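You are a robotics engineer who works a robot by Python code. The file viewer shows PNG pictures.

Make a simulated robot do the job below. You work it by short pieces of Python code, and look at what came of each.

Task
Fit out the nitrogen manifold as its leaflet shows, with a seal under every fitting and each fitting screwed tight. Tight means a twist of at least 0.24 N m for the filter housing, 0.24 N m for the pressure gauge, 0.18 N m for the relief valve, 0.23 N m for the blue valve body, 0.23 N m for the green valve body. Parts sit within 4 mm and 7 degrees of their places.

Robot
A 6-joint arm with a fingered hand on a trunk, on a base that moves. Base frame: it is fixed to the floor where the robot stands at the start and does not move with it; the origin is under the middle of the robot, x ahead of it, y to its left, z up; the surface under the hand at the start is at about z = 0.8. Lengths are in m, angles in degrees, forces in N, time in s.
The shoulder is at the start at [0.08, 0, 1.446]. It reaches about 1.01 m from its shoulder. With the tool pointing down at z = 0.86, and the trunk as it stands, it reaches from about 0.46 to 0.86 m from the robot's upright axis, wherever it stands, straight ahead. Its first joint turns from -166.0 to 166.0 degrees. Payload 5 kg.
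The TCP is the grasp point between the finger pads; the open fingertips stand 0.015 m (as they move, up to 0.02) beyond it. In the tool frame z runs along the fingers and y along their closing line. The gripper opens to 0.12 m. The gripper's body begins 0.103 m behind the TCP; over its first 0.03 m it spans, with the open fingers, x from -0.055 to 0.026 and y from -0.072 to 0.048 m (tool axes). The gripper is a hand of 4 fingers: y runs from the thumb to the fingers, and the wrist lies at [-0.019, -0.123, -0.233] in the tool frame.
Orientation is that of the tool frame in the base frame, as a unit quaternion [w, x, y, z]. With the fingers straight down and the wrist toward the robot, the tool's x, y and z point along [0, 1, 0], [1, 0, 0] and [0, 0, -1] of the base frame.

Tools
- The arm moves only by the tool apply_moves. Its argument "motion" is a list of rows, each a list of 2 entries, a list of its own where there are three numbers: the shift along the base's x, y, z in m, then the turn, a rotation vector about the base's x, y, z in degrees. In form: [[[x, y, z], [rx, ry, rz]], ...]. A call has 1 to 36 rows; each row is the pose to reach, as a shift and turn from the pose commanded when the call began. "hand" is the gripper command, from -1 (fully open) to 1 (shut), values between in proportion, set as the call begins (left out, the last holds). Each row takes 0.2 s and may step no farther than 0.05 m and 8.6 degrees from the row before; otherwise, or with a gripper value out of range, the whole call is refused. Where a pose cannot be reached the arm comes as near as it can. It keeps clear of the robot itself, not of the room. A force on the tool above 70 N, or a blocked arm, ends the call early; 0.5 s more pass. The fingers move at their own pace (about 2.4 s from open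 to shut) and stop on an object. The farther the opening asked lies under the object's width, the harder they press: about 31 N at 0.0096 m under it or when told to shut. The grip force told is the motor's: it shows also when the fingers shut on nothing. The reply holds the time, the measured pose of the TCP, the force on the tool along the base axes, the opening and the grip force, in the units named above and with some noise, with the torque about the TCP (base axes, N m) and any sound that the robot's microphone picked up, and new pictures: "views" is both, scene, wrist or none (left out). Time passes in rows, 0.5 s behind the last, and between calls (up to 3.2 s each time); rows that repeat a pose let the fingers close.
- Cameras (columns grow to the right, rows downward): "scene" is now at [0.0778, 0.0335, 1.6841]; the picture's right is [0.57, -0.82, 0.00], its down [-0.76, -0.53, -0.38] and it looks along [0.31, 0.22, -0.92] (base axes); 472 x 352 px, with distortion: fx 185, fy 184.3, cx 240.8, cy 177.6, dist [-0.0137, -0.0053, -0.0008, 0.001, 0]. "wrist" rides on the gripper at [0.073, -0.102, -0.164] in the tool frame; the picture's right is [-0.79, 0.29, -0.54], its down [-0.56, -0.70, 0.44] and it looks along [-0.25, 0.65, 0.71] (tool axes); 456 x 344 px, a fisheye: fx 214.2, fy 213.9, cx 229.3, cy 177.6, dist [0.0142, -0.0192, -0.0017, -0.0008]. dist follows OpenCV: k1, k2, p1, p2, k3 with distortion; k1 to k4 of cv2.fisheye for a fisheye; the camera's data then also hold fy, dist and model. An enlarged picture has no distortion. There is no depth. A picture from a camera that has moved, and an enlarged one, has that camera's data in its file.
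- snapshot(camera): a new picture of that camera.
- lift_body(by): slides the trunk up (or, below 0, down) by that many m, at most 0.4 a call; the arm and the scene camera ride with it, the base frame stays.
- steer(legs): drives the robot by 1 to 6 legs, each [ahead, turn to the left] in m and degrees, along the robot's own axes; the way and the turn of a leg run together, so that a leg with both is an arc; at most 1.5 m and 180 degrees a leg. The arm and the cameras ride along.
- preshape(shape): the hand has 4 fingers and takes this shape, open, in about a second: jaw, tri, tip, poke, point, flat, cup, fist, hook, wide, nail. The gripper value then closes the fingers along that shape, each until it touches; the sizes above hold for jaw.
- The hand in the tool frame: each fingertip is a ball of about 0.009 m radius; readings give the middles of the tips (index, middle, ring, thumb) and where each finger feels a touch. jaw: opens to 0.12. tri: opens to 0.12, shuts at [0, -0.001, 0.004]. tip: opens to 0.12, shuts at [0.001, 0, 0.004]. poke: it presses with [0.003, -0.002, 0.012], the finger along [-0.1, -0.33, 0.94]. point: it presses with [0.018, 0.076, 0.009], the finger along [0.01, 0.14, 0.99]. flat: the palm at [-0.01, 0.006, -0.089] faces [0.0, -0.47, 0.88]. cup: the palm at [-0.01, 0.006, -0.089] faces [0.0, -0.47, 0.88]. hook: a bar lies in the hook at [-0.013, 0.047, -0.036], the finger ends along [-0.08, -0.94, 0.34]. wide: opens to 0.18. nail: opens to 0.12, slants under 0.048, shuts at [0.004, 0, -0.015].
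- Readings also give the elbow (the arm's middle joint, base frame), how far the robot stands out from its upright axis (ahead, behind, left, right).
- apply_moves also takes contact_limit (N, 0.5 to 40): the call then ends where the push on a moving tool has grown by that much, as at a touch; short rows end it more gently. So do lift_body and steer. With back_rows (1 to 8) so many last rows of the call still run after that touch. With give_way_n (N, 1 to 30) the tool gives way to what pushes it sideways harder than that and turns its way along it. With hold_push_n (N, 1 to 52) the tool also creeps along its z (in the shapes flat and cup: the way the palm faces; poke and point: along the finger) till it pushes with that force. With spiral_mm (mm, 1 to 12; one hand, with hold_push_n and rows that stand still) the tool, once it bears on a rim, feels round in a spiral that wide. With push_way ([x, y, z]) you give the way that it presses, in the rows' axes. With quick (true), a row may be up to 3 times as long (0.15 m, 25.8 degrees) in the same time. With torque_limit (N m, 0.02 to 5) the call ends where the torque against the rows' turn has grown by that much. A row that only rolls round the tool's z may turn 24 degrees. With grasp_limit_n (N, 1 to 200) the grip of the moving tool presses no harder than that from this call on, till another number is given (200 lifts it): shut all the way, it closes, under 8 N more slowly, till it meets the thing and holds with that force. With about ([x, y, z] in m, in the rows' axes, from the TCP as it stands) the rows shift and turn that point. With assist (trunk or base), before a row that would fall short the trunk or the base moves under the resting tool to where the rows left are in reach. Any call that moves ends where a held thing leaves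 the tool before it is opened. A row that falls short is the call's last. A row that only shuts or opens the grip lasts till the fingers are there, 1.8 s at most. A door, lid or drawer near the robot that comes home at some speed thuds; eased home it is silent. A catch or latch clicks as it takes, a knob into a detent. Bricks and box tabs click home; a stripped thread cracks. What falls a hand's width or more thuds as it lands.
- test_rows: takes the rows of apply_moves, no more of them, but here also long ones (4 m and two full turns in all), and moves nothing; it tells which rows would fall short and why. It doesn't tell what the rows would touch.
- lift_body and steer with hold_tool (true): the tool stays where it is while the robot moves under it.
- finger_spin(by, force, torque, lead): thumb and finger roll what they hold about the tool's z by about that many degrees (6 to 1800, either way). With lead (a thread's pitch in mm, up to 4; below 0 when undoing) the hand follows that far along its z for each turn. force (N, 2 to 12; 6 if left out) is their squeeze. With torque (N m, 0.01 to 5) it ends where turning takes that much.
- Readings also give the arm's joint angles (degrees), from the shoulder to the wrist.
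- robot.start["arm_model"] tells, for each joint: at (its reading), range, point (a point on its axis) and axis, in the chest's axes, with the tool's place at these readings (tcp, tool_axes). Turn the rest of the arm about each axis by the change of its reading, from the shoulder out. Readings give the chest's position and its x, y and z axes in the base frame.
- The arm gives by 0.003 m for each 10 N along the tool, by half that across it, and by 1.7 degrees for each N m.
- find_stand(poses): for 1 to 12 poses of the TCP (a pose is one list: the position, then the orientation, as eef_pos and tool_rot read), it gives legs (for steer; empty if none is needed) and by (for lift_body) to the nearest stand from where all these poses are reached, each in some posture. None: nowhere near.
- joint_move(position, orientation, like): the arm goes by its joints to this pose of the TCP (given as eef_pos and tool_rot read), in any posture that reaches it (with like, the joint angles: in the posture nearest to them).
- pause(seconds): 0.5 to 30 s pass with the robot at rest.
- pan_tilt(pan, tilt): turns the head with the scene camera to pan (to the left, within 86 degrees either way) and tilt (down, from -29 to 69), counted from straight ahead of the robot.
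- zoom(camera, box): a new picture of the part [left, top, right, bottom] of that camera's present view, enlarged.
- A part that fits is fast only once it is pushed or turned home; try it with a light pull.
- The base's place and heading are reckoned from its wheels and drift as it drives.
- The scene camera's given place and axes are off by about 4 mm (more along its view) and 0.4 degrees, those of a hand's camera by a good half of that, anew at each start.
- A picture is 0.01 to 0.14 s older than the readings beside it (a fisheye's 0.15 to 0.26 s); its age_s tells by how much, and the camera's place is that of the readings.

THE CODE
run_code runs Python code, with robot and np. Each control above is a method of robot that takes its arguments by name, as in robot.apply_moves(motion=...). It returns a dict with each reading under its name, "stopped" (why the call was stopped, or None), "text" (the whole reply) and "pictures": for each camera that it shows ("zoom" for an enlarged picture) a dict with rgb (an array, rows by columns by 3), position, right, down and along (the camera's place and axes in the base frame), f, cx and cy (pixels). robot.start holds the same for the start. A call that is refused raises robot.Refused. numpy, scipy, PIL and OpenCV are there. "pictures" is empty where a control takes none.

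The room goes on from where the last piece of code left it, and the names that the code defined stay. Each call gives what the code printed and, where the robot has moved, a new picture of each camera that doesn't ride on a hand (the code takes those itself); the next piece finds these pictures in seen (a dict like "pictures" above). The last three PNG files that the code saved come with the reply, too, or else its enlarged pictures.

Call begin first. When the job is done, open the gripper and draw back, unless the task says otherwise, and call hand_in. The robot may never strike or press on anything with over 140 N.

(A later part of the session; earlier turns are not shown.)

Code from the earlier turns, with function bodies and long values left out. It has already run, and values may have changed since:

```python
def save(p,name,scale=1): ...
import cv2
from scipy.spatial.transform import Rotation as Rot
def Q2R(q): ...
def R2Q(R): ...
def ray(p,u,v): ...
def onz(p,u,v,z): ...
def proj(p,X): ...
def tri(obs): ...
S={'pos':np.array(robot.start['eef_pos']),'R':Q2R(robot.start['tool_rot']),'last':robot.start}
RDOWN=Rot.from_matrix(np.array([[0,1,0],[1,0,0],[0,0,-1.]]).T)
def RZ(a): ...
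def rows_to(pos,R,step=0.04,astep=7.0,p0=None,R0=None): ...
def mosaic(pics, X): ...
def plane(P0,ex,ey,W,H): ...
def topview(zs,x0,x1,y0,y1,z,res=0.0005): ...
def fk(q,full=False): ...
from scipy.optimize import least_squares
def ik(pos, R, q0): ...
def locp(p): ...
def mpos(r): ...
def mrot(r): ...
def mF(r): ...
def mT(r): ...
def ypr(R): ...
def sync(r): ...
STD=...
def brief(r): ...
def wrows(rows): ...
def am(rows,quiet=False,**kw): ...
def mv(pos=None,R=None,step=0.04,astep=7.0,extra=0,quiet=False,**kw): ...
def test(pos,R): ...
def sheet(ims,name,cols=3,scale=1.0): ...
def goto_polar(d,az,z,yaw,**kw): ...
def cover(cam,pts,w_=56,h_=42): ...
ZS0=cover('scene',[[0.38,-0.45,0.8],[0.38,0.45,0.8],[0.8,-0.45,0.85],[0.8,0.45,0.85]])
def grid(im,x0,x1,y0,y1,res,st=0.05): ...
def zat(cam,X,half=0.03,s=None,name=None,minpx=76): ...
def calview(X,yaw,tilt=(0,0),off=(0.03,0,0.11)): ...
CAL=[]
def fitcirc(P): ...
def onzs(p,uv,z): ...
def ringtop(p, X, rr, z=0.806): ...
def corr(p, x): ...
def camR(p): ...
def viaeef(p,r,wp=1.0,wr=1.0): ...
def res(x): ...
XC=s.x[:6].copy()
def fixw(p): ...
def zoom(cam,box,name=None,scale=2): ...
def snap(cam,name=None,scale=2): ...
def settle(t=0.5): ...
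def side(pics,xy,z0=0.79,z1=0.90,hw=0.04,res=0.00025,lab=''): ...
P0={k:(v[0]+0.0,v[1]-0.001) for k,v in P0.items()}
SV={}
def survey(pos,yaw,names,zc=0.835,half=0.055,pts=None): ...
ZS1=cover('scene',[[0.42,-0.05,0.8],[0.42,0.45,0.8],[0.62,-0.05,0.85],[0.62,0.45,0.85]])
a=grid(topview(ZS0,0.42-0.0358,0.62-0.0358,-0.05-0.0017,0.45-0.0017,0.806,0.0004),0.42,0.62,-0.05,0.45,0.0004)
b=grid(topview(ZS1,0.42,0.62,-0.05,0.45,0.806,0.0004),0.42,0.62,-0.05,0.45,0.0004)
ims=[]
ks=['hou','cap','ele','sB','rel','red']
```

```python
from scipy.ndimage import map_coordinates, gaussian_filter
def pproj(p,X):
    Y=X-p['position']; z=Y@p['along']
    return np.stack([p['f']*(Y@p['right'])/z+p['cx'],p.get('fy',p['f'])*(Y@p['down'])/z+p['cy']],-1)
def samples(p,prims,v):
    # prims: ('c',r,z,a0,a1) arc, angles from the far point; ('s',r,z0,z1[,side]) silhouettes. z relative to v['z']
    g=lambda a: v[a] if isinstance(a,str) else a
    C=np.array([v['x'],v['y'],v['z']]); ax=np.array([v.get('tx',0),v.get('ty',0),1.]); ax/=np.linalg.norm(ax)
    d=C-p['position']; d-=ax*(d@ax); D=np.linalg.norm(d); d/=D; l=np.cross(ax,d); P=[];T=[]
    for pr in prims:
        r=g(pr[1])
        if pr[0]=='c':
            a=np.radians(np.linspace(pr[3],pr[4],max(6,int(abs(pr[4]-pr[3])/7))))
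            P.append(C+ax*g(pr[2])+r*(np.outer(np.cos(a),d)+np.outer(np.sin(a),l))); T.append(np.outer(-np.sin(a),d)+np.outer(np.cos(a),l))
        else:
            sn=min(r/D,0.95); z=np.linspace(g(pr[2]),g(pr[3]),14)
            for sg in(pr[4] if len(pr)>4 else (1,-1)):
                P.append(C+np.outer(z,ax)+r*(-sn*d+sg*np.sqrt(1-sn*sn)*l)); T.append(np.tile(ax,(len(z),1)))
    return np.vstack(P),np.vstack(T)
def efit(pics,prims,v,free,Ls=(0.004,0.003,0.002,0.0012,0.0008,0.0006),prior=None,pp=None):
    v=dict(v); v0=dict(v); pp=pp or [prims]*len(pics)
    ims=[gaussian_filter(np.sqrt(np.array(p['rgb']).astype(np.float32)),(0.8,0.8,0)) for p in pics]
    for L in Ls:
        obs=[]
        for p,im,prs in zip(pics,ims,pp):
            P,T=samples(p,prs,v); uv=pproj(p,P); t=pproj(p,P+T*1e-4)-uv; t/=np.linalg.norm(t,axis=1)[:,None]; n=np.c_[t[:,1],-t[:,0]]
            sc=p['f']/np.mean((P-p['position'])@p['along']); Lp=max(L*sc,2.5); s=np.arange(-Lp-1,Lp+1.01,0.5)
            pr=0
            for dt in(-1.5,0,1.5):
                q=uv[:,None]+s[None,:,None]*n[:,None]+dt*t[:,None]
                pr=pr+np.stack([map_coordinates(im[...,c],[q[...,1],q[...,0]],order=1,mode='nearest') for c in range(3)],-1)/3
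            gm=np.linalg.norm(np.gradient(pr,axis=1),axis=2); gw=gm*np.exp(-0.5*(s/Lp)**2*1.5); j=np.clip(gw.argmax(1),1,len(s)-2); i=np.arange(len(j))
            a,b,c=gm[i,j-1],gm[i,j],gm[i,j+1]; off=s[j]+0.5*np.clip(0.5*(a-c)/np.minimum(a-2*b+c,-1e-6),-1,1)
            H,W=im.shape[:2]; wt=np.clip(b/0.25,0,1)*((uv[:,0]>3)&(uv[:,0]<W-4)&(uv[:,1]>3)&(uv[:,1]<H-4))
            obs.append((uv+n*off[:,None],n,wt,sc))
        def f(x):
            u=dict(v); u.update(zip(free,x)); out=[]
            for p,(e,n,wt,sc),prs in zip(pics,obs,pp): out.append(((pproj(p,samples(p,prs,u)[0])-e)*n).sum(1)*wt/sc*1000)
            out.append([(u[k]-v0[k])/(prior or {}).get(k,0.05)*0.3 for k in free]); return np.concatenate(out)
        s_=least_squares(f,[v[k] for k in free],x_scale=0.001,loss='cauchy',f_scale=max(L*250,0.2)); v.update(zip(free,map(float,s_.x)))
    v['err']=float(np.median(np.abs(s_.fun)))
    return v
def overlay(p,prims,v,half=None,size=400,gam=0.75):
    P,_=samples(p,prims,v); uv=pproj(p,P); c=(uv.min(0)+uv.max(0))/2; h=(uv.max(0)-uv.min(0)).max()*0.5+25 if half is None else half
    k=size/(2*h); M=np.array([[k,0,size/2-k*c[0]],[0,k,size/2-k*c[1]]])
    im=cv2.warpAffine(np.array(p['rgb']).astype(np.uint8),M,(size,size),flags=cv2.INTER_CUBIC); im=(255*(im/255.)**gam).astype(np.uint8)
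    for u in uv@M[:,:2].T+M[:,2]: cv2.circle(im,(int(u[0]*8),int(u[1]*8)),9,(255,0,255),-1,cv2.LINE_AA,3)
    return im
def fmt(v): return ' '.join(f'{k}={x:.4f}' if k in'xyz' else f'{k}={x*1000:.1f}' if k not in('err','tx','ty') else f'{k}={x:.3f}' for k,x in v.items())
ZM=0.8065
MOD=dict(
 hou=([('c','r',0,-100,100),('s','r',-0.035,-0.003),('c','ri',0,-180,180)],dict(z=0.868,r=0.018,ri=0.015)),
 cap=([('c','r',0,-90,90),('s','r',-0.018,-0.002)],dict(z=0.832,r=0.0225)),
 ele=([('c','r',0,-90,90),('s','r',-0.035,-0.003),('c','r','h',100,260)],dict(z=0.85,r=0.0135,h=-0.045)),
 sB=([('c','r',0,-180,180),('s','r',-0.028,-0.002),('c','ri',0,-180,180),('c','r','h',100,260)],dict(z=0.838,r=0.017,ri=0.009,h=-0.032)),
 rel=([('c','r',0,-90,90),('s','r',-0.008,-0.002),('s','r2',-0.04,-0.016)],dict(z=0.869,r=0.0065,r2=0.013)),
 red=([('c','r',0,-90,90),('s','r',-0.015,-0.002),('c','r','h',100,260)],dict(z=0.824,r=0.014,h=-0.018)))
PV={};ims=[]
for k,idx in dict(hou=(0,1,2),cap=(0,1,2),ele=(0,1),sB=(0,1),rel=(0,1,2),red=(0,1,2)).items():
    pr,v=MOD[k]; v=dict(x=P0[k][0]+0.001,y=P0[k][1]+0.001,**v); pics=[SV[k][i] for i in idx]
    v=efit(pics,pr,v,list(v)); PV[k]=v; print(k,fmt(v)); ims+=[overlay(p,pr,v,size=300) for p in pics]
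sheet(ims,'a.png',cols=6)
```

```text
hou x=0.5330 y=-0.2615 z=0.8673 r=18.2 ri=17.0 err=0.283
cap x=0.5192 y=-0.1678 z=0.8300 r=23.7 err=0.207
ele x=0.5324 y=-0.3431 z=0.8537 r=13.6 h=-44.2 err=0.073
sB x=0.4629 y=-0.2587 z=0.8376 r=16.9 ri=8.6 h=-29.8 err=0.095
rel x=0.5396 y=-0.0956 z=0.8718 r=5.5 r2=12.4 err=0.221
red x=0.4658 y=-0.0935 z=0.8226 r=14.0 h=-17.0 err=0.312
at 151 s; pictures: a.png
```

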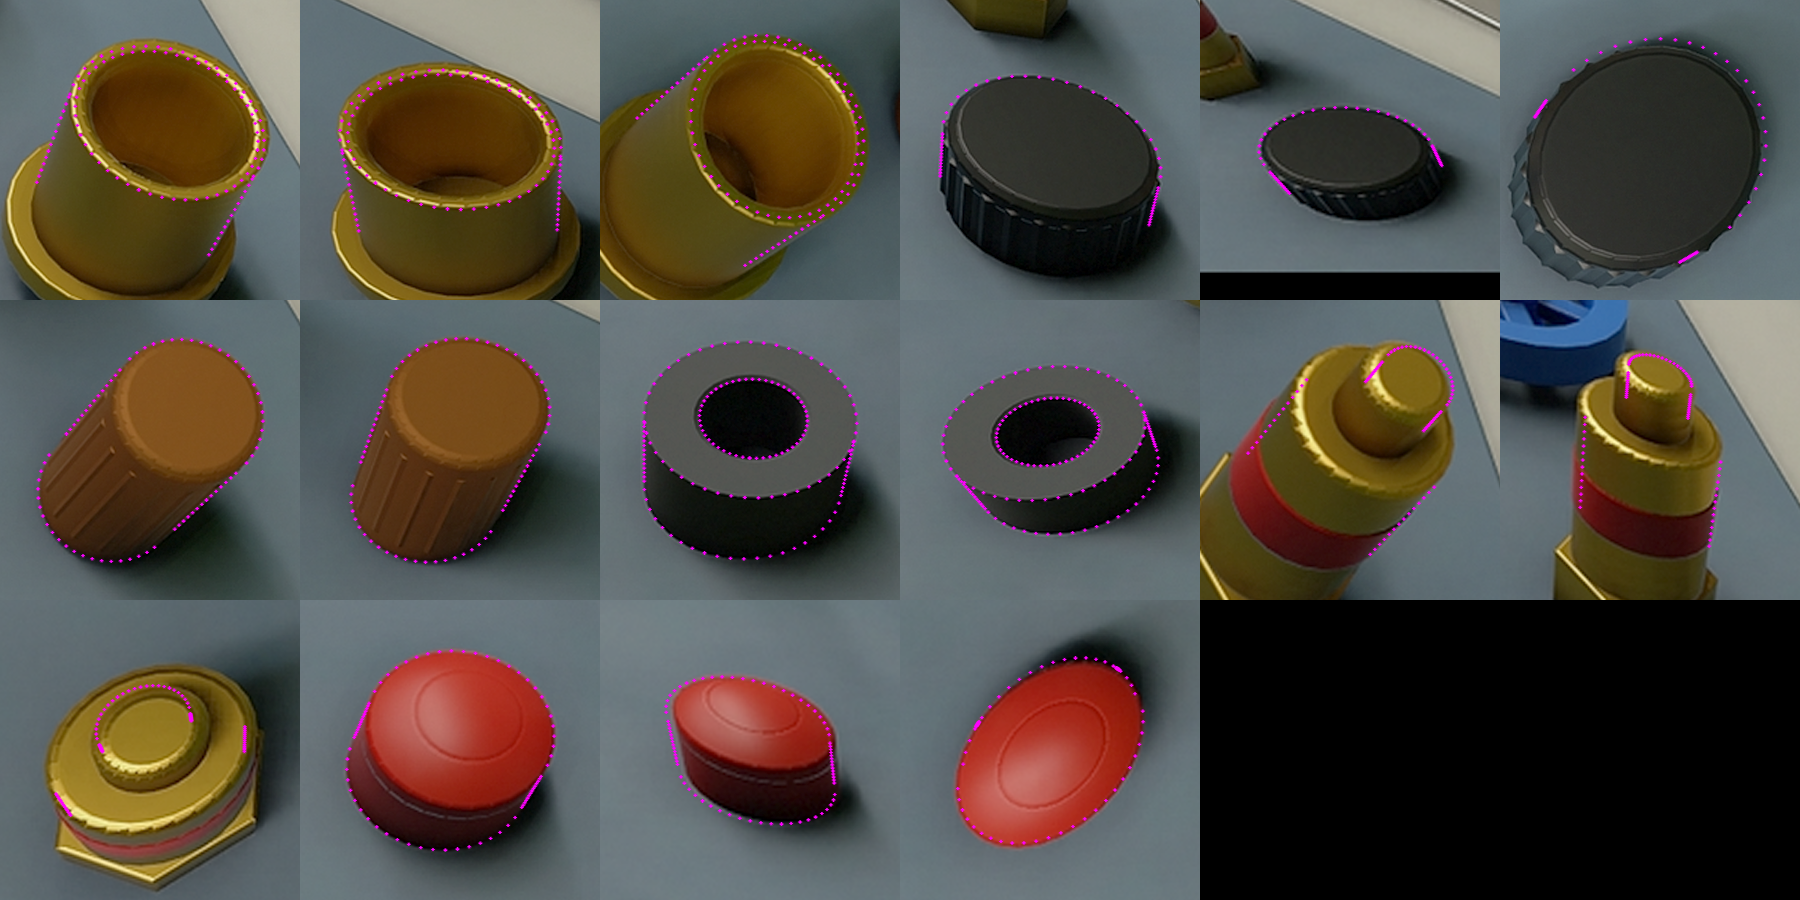

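```python
ST0={f's{i+1}':(0.722,0.212-0.1*i) for i in range(5)}; ST0['n1']=(0.662,-0.088); ST0['n2']=(0.662,-0.188)
def sv2(pos,yaw,names,zc=0.87,half=0.03):
    survey(pos,yaw,names,zc,half,ST0)
sv2([0.68,-0.22,0.95],-40,['s5','s4','n2','n1'])
sv2([0.68,-0.02,0.95],-40,['s3','s2'])
sv2([0.68,0.16,0.95],-40,['s1'])
sv2([0.73,0.09,0.95],45,['s1'])
sv2([0.73,-0.07,0.95],45,['s2','s3'])
sv2([0.73,-0.27,0.95],45,['s4','s5','n1','n2'])
sheet([SV[k][i] for k in ST0 for i in(0,1)],'a.png',cols=5,scale=0.8)
```

```text
at 165 s; pictures: scene, a.png
```

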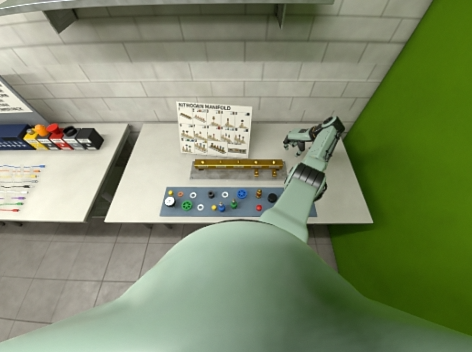

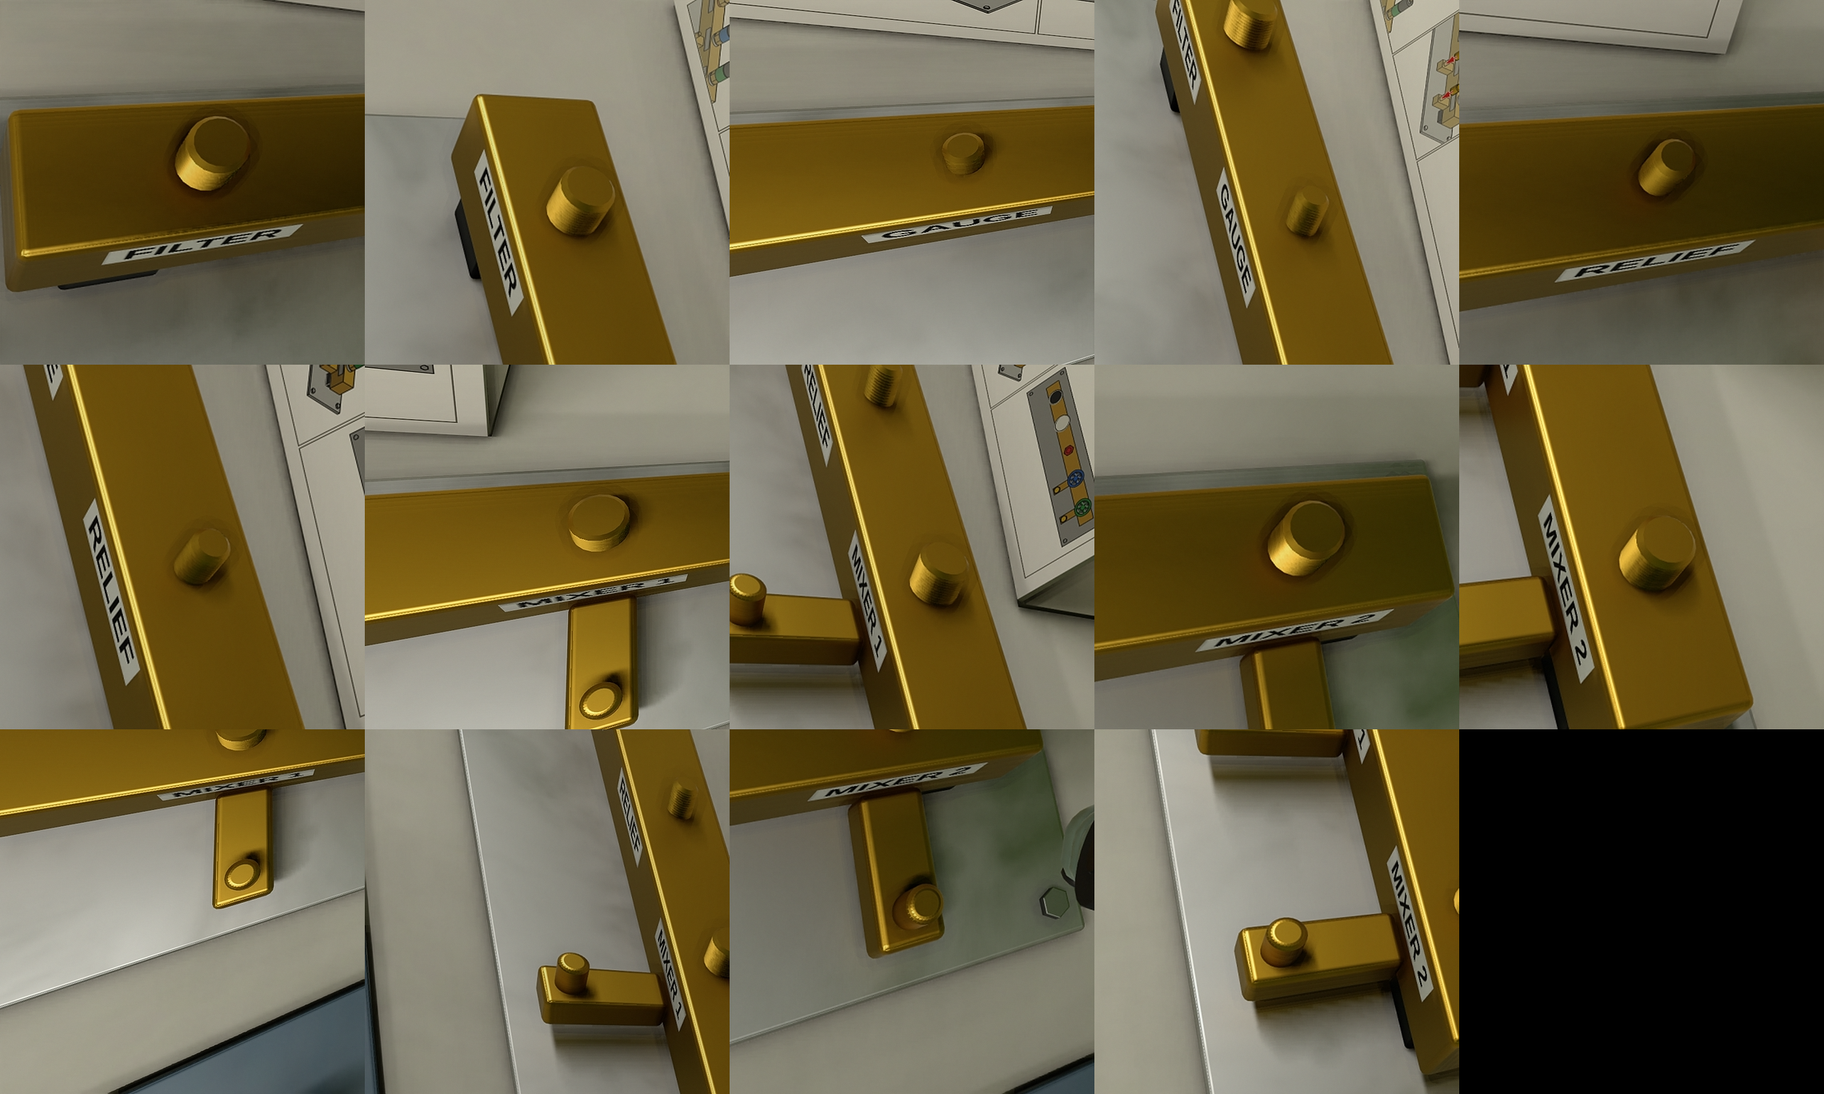

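```python
clk=dict(s1=((272.5,179),(277.7,234)),s2=((292,182),(271,247)),s3=((267,192),(265,225)),s4=((295,190),(267,244)),s5=((273,201),(255,220)),n1=((302,179),(260,293)),n2=((242,217),(241,255)))
ims=[];ST={}
for k,(a,b) in clk.items():
    X,e=tri([(SV[k][0],*a),(SV[k][1],*b)]); print(k,X,np.round(e,4))
    r0=0.009 if k in('s1','s4','s5') else 0.006
    pr=[('c','rt',0,-180,180),('s','r',-0.013,-0.003),('c','r','h',100,260)]
    v=dict(x=X[0],y=X[1],z=X[2],r=r0,rt=r0-0.0015,h=-0.018 if k[0]=='s' else -0.014)
    v=efit(SV[k][:2],pr,v,list(v),Ls=(0.0015,0.001,0.0008,0.0006)); print('   ',fmt(v)); ST[k]=v
    ims+=[overlay(p,pr,v,size=330) for p in SV[k][:2]]
sheet(ims,'a.png',cols=5)
```

```text
s1 [0.7261 0.2089 0.8787] [0.0004 0.0004]
    x=0.7263 y=0.2086 z=0.8782 r=8.8 rt=9.0 h=-15.6 err=0.082
s2 [0.7256 0.1094 0.8758] [0.0006 0.0006]
    x=0.7256 y=0.1093 z=0.8774 r=5.9 rt=4.5 h=-17.8 err=0.071
s3 [0.7249 0.0091 0.8762] [0.0004 0.0004]
    x=0.7239 y=0.0087 z=0.8787 r=5.9 rt=4.6 h=-18.1 err=0.096
s4 [ 0.7222 -0.0911  0.8783] [0.0001 0.0001]
    x=0.7229 y=-0.0904 z=0.8793 r=9.1 rt=7.9 h=-18.7 err=0.156
s5 [ 0.7214 -0.1903  0.8782] [0.0004 0.0004]
    x=0.7213 y=-0.1912 z=0.8795 r=8.9 rt=7.9 h=-18.6 err=0.140
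n1 [ 0.6609 -0.0894  0.853 ] [0.0003 0.0003]
    x=0.6616 y=-0.0891 z=0.8543 r=5.8 rt=4.9 h=-16.3 err=0.127
n2 [ 0.6594 -0.1896  0.8545] [0.0006 0.0006]
    x=0.6591 y=-0.1900 z=0.8566 r=5.3 rt=4.3 h=-17.8 err=0.156
at 165 s; pictures: a.png
```

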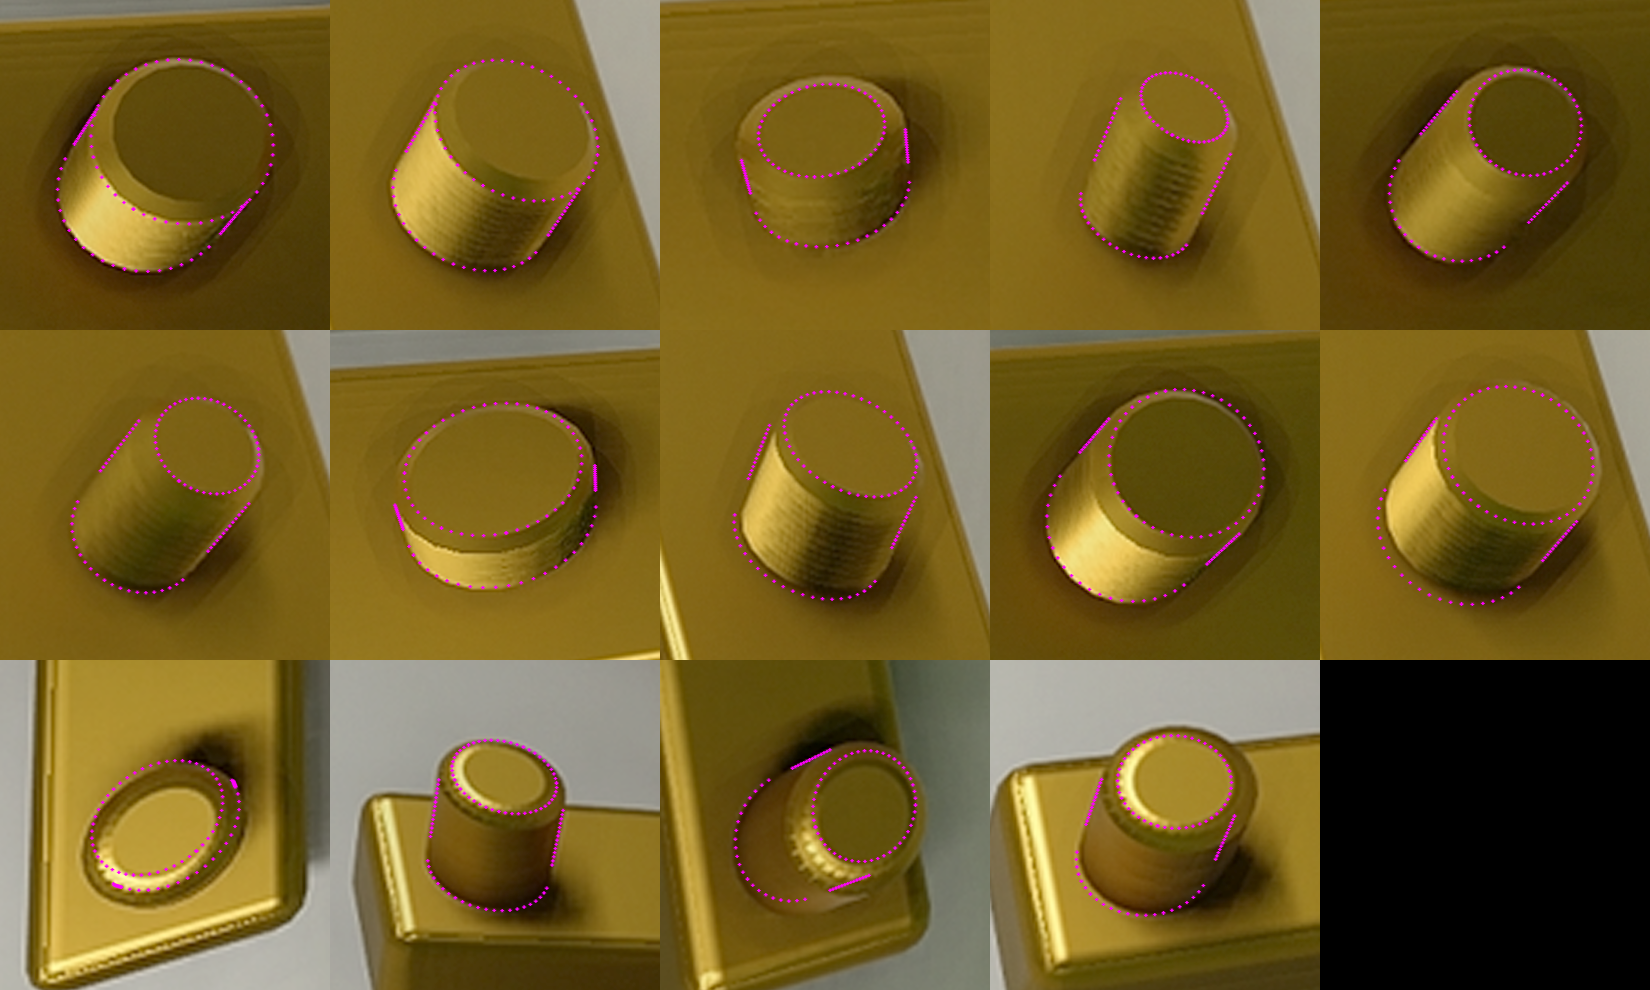

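```python
STUD=dict(s1=(0.7264,0.2090),s2=(0.7252,0.1091),s3=(0.7239,0.0091),s4=(0.7226,-0.0908),s5=(0.7214,-0.1908),n1=(0.6612,-0.0896),n2=(0.6597,-0.1897))
P0.update(wA=(0.5428,0.2535),wC=(0.4726,0.207),oA=(0.5497,0.3228))
for k in PV: P0[k]=(PV[k]['x'],PV[k]['y'])
def H(op): return float(np.clip(1-op/0.06,-1,1))
def tips(r=None): return np.array((r or S['last'])['fingertips'])
def tpose(n=1):
    r=settle(); s=snap('wrist'); return s['tp'],s['tR'],s
mv([0.60,0.0,0.98],40,step=0.03,quiet=True)
mv([0.5428,0.2535,0.96],40,step=0.03,quiet=True)
r=robot.preshape(shape='nail')
for op in (0.050,0.042,0.032,0.026,0.042):
    r=mv(hand=H(op),extra=4,quiet=True); print(op,r['opening'],tips()[[0,3]].tolist())
mv([0.5428,0.2535,0.85],40,step=0.02,extra=1)
tp,tR,s=tpose(); print(tp,ypr(tR))
RING={'w':([('c','r',0,-180,180),('c','ri',0,-180,180)],dict(z=0.8125,r=0.0161,ri=0.0099)),'o':([('c','r',0,-180,180),('c','ri',0,-180,180)],dict(z=0.8125,r=0.013,ri=0.0068))}
p=zat('wrist',[*P0['wA'],0.82],0.05,s,'a.png')
pr,v=RING['w']; v=efit([p],pr,dict(x=P0['wA'][0],y=P0['wA'][1],**v),['x','y','r','ri']); print(fmt(v))
sheet([overlay(p,pr,v)],'b.png')
```

```text
0.05 0.05 [[0.002, 0.0346, -0.0136], [0.0025, -0.0349, -0.0144]]
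0.042 0.0417 [[0.0032, 0.0305, -0.0152], [0.0016, -0.0308, -0.0154]]
0.032 0.0331 [[0.0042, 0.0263, -0.0146], [0.0025, -0.0258, -0.0178]]
0.026 0.0257 [[0.0042, 0.0229, -0.0147], [0.0031, -0.0236, -0.0151]]
0.042 0.0408 [[0.0032, 0.0299, -0.0146], [0.0034, -0.0312, -0.0156]]
t=181.6 p=[0.5412 0.2522 0.8518] ypr=[40.1  0.2 -0.1] F=[0.3 0.3 0. ] T=[ 0.01 -0.01  0.01] op=0.0408 ff=0.0 stop=None {"joints allow a turn about the tool's z of": [130.0, -160.0]}
[0.5421 0.2524 0.8516] [39.9664  0.3169 -0.0241]
x=0.5425 y=0.2533 z=0.8125 r=15.9 ri=9.5 err=0.114
at 182 s; pictures: scene, a.png, b.png
```

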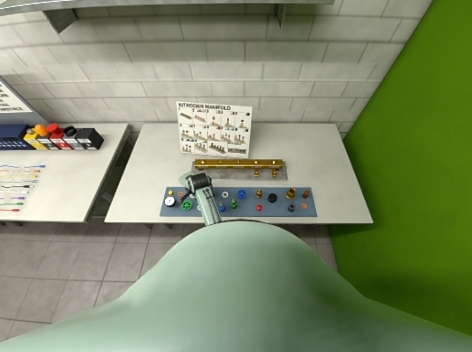

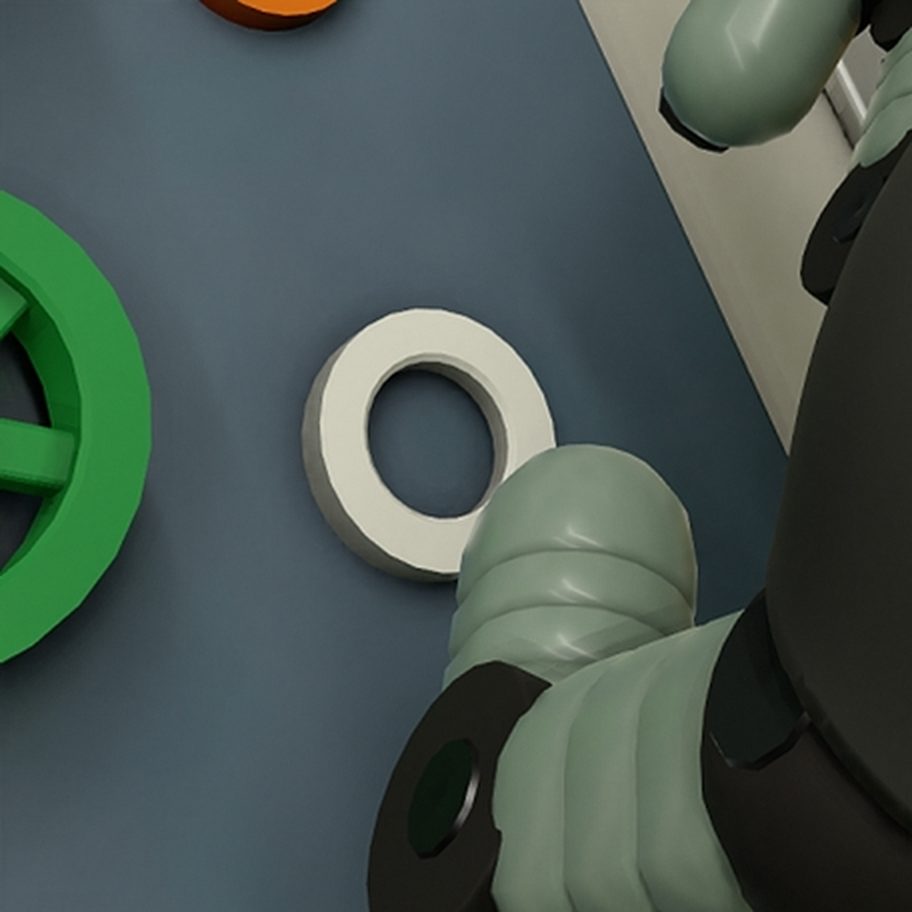

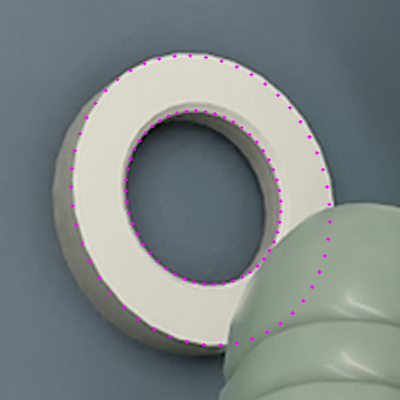

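```python
def align(X,off=(0,0,0),yaw=None,n=3,tol=0.0005,usez=True,verbose=True):
    # bring tool point off to X (closed loop on fused pose), tool level
    Rt=RZ(ypr(S['R'])[0] if yaw is None else yaw)*RDOWN
    for i in range(n):
        tp,tR,s=tpose(); cur=tp+tR.apply(off); e=np.array(X)-cur
        if not usez: e[2]=0
        dR=Rt*tR.inv(); ang=dR.magnitude()
        if np.linalg.norm(e)<tol*1.4 and np.degrees(ang)<0.4: break
        if np.degrees(ang)<0.25: dR=Rot.identity()
        mv(S['pos']+e*(1 if i==0 else 0.7)-(dR*tR).apply(off)+tR.apply(off),dR*S['R'],step=0.01,quiet=True)
    else: tp,tR,s=tpose(); cur=tp+tR.apply(off)
    if verbose: print('aligned',cur,'err mm',(cur-np.array(X))*1000,ypr(tR).round(2))
    return s
def down(dz,lim=3,step=0.002,**kw):
    n=int(min(36,np.ceil(abs(dz)/step))); return am([[[0,0,-dz*k/n],[0,0,0]] for k in range(1,n+1)],contact_limit=lim,**kw)
NOFF=(0.003,-0.0003,-0.0155)
mv([0.5425,0.2533,0.815]-RZ(40).apply([0,0.003,0]),40,step=0.01)
s=align([0.5427,0.2534,0.825],NOFF,40)
zat('wrist',[*P0['wA'],0.82],0.045,s,'a.png')
r=down(0.015,3,0.001); print(r['text'])
s=snap('wrist'); zat('wrist',[*P0['wA'],0.82],0.045,s,'b.png');
```

```text
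t=183.4 p=[0.5441 0.2512 0.8157] ypr=[40.1  0.2 -0.1] F=[ 0.1 -0.3 -0.4] T=[-0.01 -0.01 -0.01] op=0.0408 ff=0.0 stop=None {"joints allow a turn about the tool's z of": [170.0, -120.0]}
aligned [0.5427 0.253  0.8248] err mm [ 0.0187 -0.4442 -0.1965] [39.98  0.29 -0.03]
t=189.1 p=[0.5449 0.2509 0.8014] ypr=[40.1  0.2 -0.1] F=[ 0.1 -0.1  0.9] T=[ 0.01 -0.02  0.02] op=0.0421 ff=0.0 stop=stopped in row 9: the force on the tool changed by as much as was asked; the commanded pose now lies on the row's line, as far along as the tool got {'touch': [[0.0064, 0.026, -0.0057], None, None, None], "joints allow a turn about the tool's z of": [160.0, -120.0], 'stopped in row 9': "the force on the tool changed by as much as was asked; the commanded pose now lies on the row's line, as far along as the tool got"}
time_s: 189.1
eef_pos: [0.426, 0.5396, 0.8014]
tool_rot: [0.002, 0.512, 0.859, 0.0]
contact_force: [0.1, -0.1, 0.9]
wrist_torque: [0.01, -0.02, 0.02]
opening: 0.0421
finger_force: 0.0
shape: nail
fingertips: [[0.0032, 0.0299, -0.0146], [-0.0124, -0.0036, -0.056], [-0.0334, -0.0075, -0.0655], [0.0034, -0.0312, -0.0156]]
touch: [[0.0064, 0.026, -0.0057], -, -, -]
joint angles: [-22.3, 4.8, 0.0, 90.4, 12.2, -59.9, -20.8]
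elbow: [-0.0104, 0.4011, 1.042]
joints allow a turn about the tool's z of: [160.0, -120.0]
trunk travel left (down, up): [-0.725, 0.115]
robot x, y, heading: [-0.1612, 0.4046, -12.0]
stands out: [0.613, 0.296, 0.338, 0.338]
chest position: [-0.1609, 0.4067, 1.446]
chest axes: [[0.9788, -0.2047, 0.0001], [0.2047, 0.9788, 0.0], [-0.0001, 0.0, 1.0]]
head pan, tilt: [0.0, 58.0]
stops so far: 1
stopped in row 9: the force on the tool changed by as much as was asked; the commanded pose now lies on the row's line, as far along as the tool got
at 189 s; pictures: scene, a.png, b.png
```

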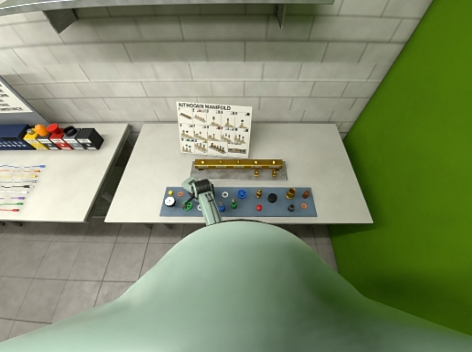

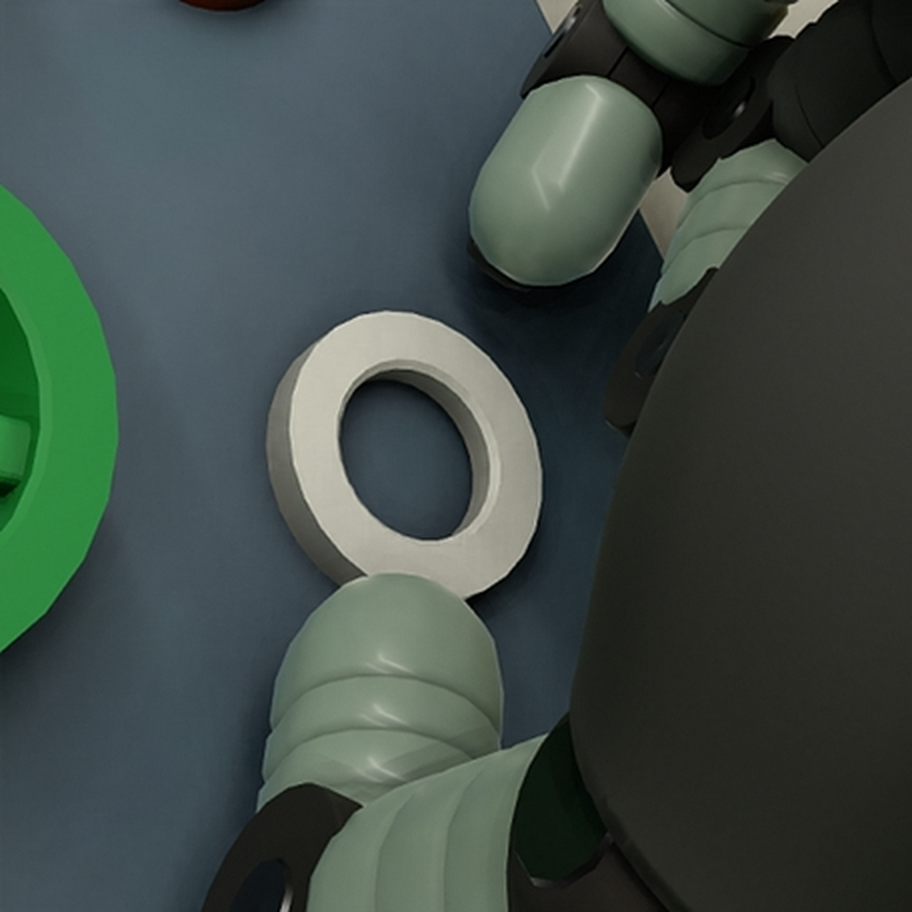

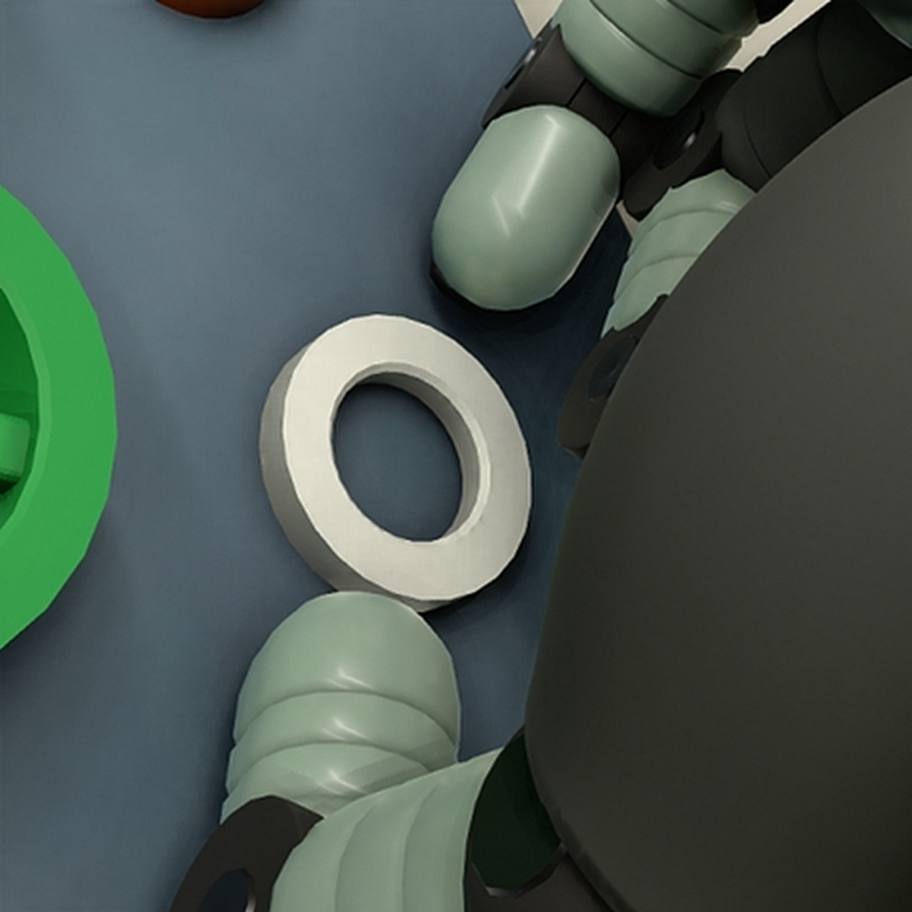

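```python
def brief(r):
    ex={k:r[k] for k in r if k not in STD and not k.startswith('stopped in') and not k.startswith('joints allow')}
    st=r['stopped']; st=st[:70] if st else st
    return f"t={r['time_s']} p={mpos(r)} ypr={ypr(mrot(r)).round(1)} F={mF(r).round(1)} T={mT(r).round(2)} op={r['opening']} ff={r['finger_force']} stop={st} {ex if ex else ''}"
Z=[[0,0,0],[0,0,0]]
r=am([Z]*6,hand=1,grasp_limit_n=5,hold_push_n=3); print(tips()[[0,3]])
s=snap('wrist'); a=zat('wrist',[*P0['wA'],0.815],0.035,s)
r=am([[[0,0,0.008*k],[0,0,0]] for k in range(1,5)]); print(tips()[[0,3]])
tp,tR,s=tpose(); b=zat('wrist',tp+tR.apply([0.003,0,-0.01]),0.035,s)
sheet([a,b],'a.png',scale=1.6)
```

```text
t=191.6 p=[0.5449 0.2523 0.803 ] ypr=[39.9  0.4 -0. ] F=[0.3 0.4 3.1] T=[ 0.02  0.04 -0.01] op=0.0216 ff=5.2 stop=None {'mean force': [0.54, -0.41, 3.18], 'touch': [[0.0015, 0.0128, -0.0078], None, None, [-0.0006, -0.0163, -0.0075]]}
[[ 0.0031  0.0193 -0.0145]
 [ 0.0025 -0.0239 -0.0156]]
t=192.8 p=[0.5445 0.2514 0.8349] ypr=[39.9  0.2 -0.1] F=[-0.6 -0.8 -0.8] T=[ 0.   -0.01  0.01] op=0.0212 ff=5.1 stop=None {'touch': [[-0.0014, 0.013, -0.007], None, None, [-0.0019, -0.0167, -0.0063]]}
[[ 0.0031  0.0193 -0.0145]
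 [ 0.0025 -0.0239 -0.0156]]
at 193 s; pictures: scene, a.png
```

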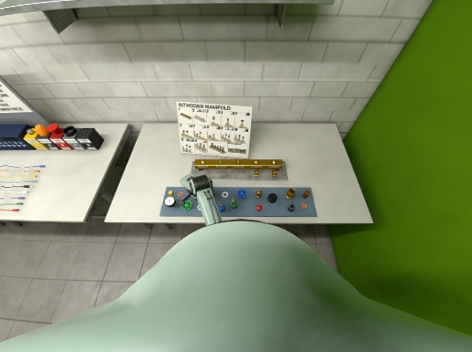

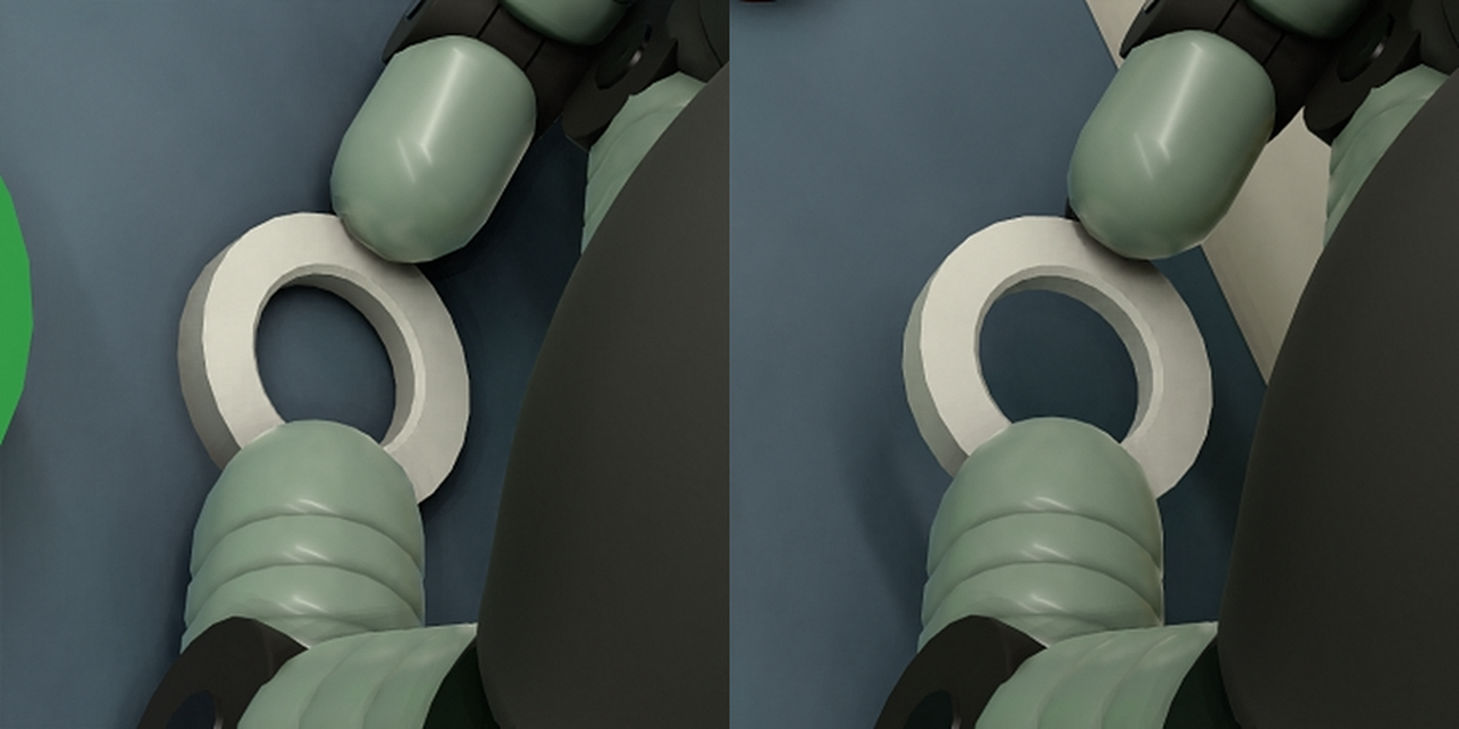

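```python
def ringprims(kind):
    return [('c','r',0,15,150),('c','r',0,-120,-75),('c','ri',0,-130,150),('c','r','h',100,160)]
def heldring(kind,show=True,zt=-0.0095):
    tp,tR,s=tpose(); X=tp+tR.apply([0.002,-0.002,zt]); p=zat('wrist',X,0.03,s)
    v=dict(RING[kind][1]); v.update(x=X[0],y=X[1],z=X[2],tx=0,ty=0,h=-0.0055)
    pr=ringprims(kind)
    v=efit([p],pr,v,['x','y'],Ls=(0.004,0.003,0.002))
    v=efit([p],pr,v,['x','y','z','tx','ty'],Ls=(0.0012,0.0008,0.0006,0.0005),prior=dict(z=0.0005,tx=0.1,ty=0.1))
    off=tR.inv().apply(np.array([v['x'],v['y'],v['z']])-tp); ax=tR.inv().apply([v['tx'],v['ty'],1])
    print('held',fmt(v),'tool off mm',off*1000,'axis',ax)
    return off,ax,overlay(p,pr,v,size=456),v
RING['w'][1].update(r=0.016,ri=0.0102)
off,ax,im,v=heldring('w')
sheet([im],'a.png',scale=1.5)
mv(S['pos']*[1,1,0]+[0,0,0.92],step=0.015,quiet=True)
mv([0.7264,0.209,0.90],40,step=0.015)
```

```text
held z=0.8393 r=16.0 ri=10.2 x=0.5424 y=0.2530 tx=-0.033 ty=0.067 h=-5.5 err=0.107 tool off mm [ 2.277  -0.1244 -4.8302] axis [ 0.0682  0.0186 -1.0003]
t=198.5 p=[0.7277 0.2073 0.8994] ypr=[40.2 -0.3 -0. ] F=[-0.9 -0.1  0.3] T=[-0.02  0.02  0.01] op=0.0215 ff=5.0 stop=None {'touch': [[-0.0011, 0.0123, -0.0073], None, None, [-0.0013, -0.0165, -0.0053]]}
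at 198 s; pictures: scene, a.png
```

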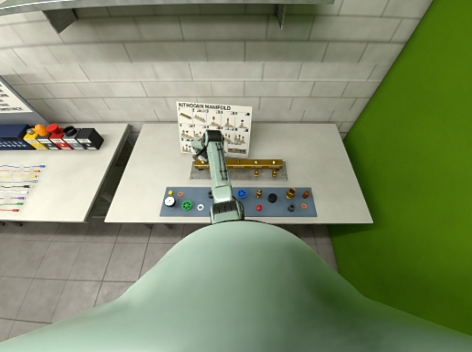

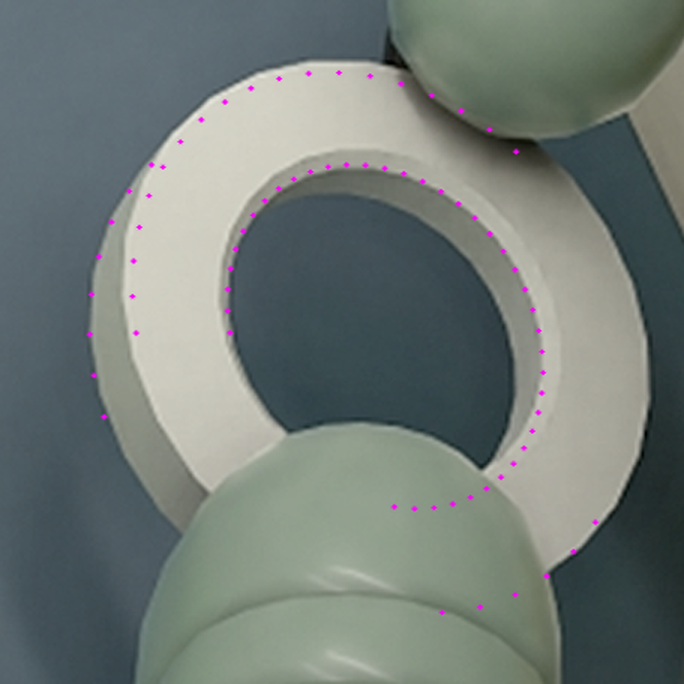

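```python
def ringprims(full=False):
    if full: return [('c','r',0,-180,180),('c','ri','hc',-70,70),('c','rc',0,110,250),('c','ri','h',-50,50),('c','r','h',120,240)]
    return [('c','r',0,40,160),('c','r',0,-90,-20),('c','ri','hc',-70,70),('c','rc',0,110,150),('c','ri','h',-50,50),('c','r','h',105,160)]
ims=[]
for kind,k,ri in(('w','wA',0.0095),('o','oA',0.0065)):
    pics=[corr(viaeef(CAL[i]['z'][k],CAL[i]['r'],0.5,0.2),XC) for i in(5,14,15)]
    for p in pics:
        v=dict(x=P0[k][0],y=P0[k][1],z=0.8125,r=RING[kind][1]['r'],ri=ri,rc=ri+0.0008,hc=-0.0008,h=-0.0055)
        v=efit([p],[('c','r',0,-180,180)],v,['x','y'],Ls=(0.002,0.001))
        v=efit([p],ringprims(True),v,['x','y','r','ri','rc','hc','h'],Ls=(0.0008,0.0006,0.0005)); print(fmt(v)); ims.append(overlay(p,ringprims(True),v))
sheet(ims,'b.png')
```

```text
x=0.5423 y=0.2531 z=0.8125 r=15.9 ri=9.4 rc=10.0 hc=-0.7 h=-5.0 err=0.038
x=0.5426 y=0.2533 z=0.8125 r=15.9 ri=9.3 rc=9.7 hc=-0.2 h=-5.2 err=0.034
x=0.5427 y=0.2535 z=0.8125 r=15.9 ri=9.3 rc=10.0 hc=-0.5 h=-5.0 err=0.033
x=0.5488 y=0.3220 z=0.8125 r=12.9 ri=6.5 rc=7.1 hc=-0.7 h=-4.8 err=0.024
x=0.5494 y=0.3224 z=0.8125 r=13.0 ri=6.8 rc=6.9 hc=-1.4 h=-4.8 err=0.026
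x=0.5490 y=0.3225 z=0.8125 r=12.9 ri=6.5 rc=7.0 hc=-0.8 h=-4.8 err=0.026
at 198 s; pictures: b.png
```

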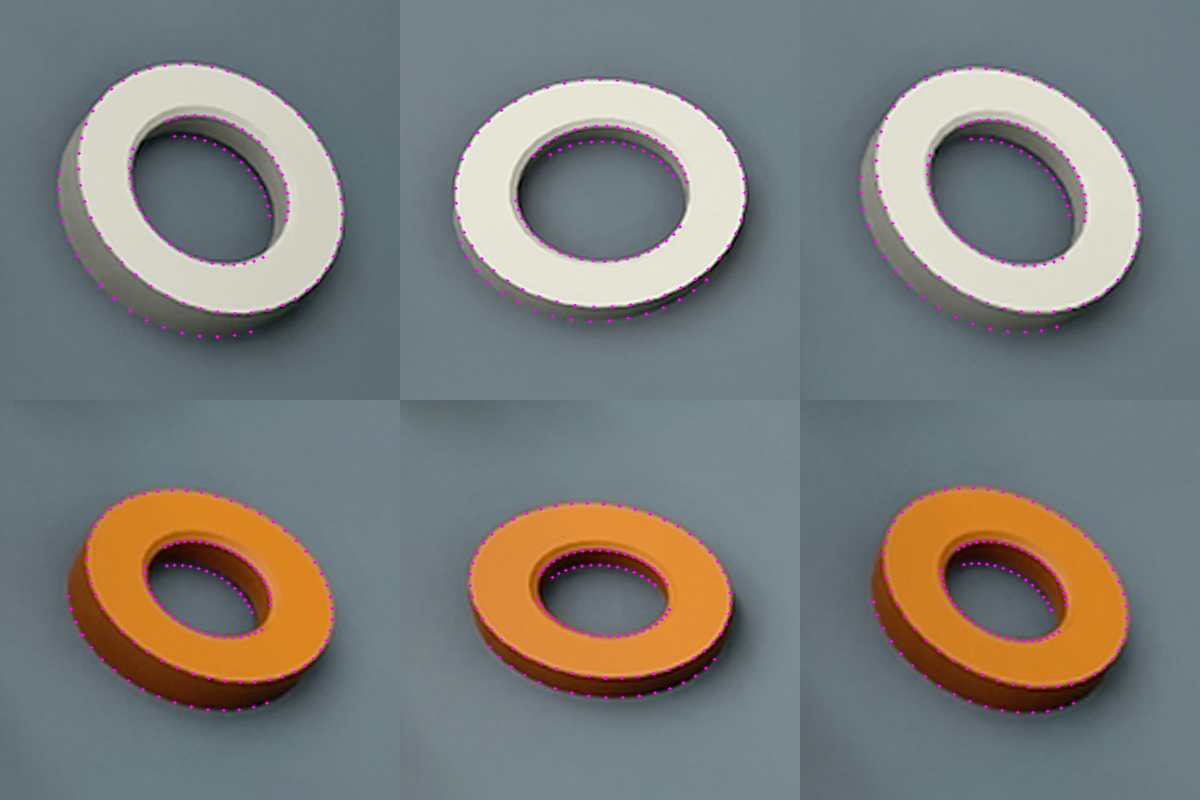

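```python
RG_={'w':dict(r=0.0159,ri=0.00935,rc=0.010,hc=-0.0007,h=-0.005),'o':dict(r=0.0129,ri=0.0065,rc=0.0071,hc=-0.0007,h=-0.005)}
def ringprims():
    return [('c','r',0,40,155),('c','r',0,-90,-25),('c','ri','hc',-70,70),('c','rc',0,110,140),('c','r','h',105,155)]
def heldring(kind,off0=(0.001,-0.002,-0.0095)):
    tp,tR,s=tpose(); X=tp+tR.apply(off0); p=zat('wrist',X+[0,0,-0.005],0.03,s)
    v=dict(RG_[kind]); v.update(x=X[0],y=X[1],z=X[2],tx=0,ty=0)
    pr=ringprims()
    v=efit([p],pr[:2],v,['x','y'],Ls=(0.003,0.002,0.0015))
    v=efit([p],pr,v,['x','y','z','tx','ty'],Ls=(0.0012,0.0008,0.0006,0.0005),prior=dict(z=0.0005,tx=0.1,ty=0.1))
    off=tR.inv().apply(np.array([v['x'],v['y'],v['z']])-tp); ax=tR.inv().apply([v['tx'],v['ty'],1])
    print('held',fmt(v),'tool off mm',off*1000,'axis',ax)
    return off,ax,p,v
def studprims(): return [('c','rt',0,-180,180),('c','r',-0.0018,100,260),('s','r',-0.014,-0.003),('c','r',-0.018,100,260)]
def studv(k): 
    r0=0.0089 if k in('s1','s4','s5') else 0.0059
    return dict(x=STUD[k][0],y=STUD[k][1],z=0.879,r=r0,rt=r0-0.0016)
off,ax,p,v=heldring('w')
sheet([overlay(p,ringprims(),v,half=200,size=600),overlay(p,studprims(),studv('s1'),half=200,size=600)],'a.png')
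```

```text
held r=15.9 ri=9.4 rc=10.0 hc=-0.7 h=-5.0 x=0.7256 y=0.2051 z=0.9083 tx=-0.016 ty=0.075 err=0.041 tool off mm [-1.2111 -2.8303 -9.5393] axis [ 0.0691  0.0321 -1.0001]
at 199 s; pictures: scene, a.png
```

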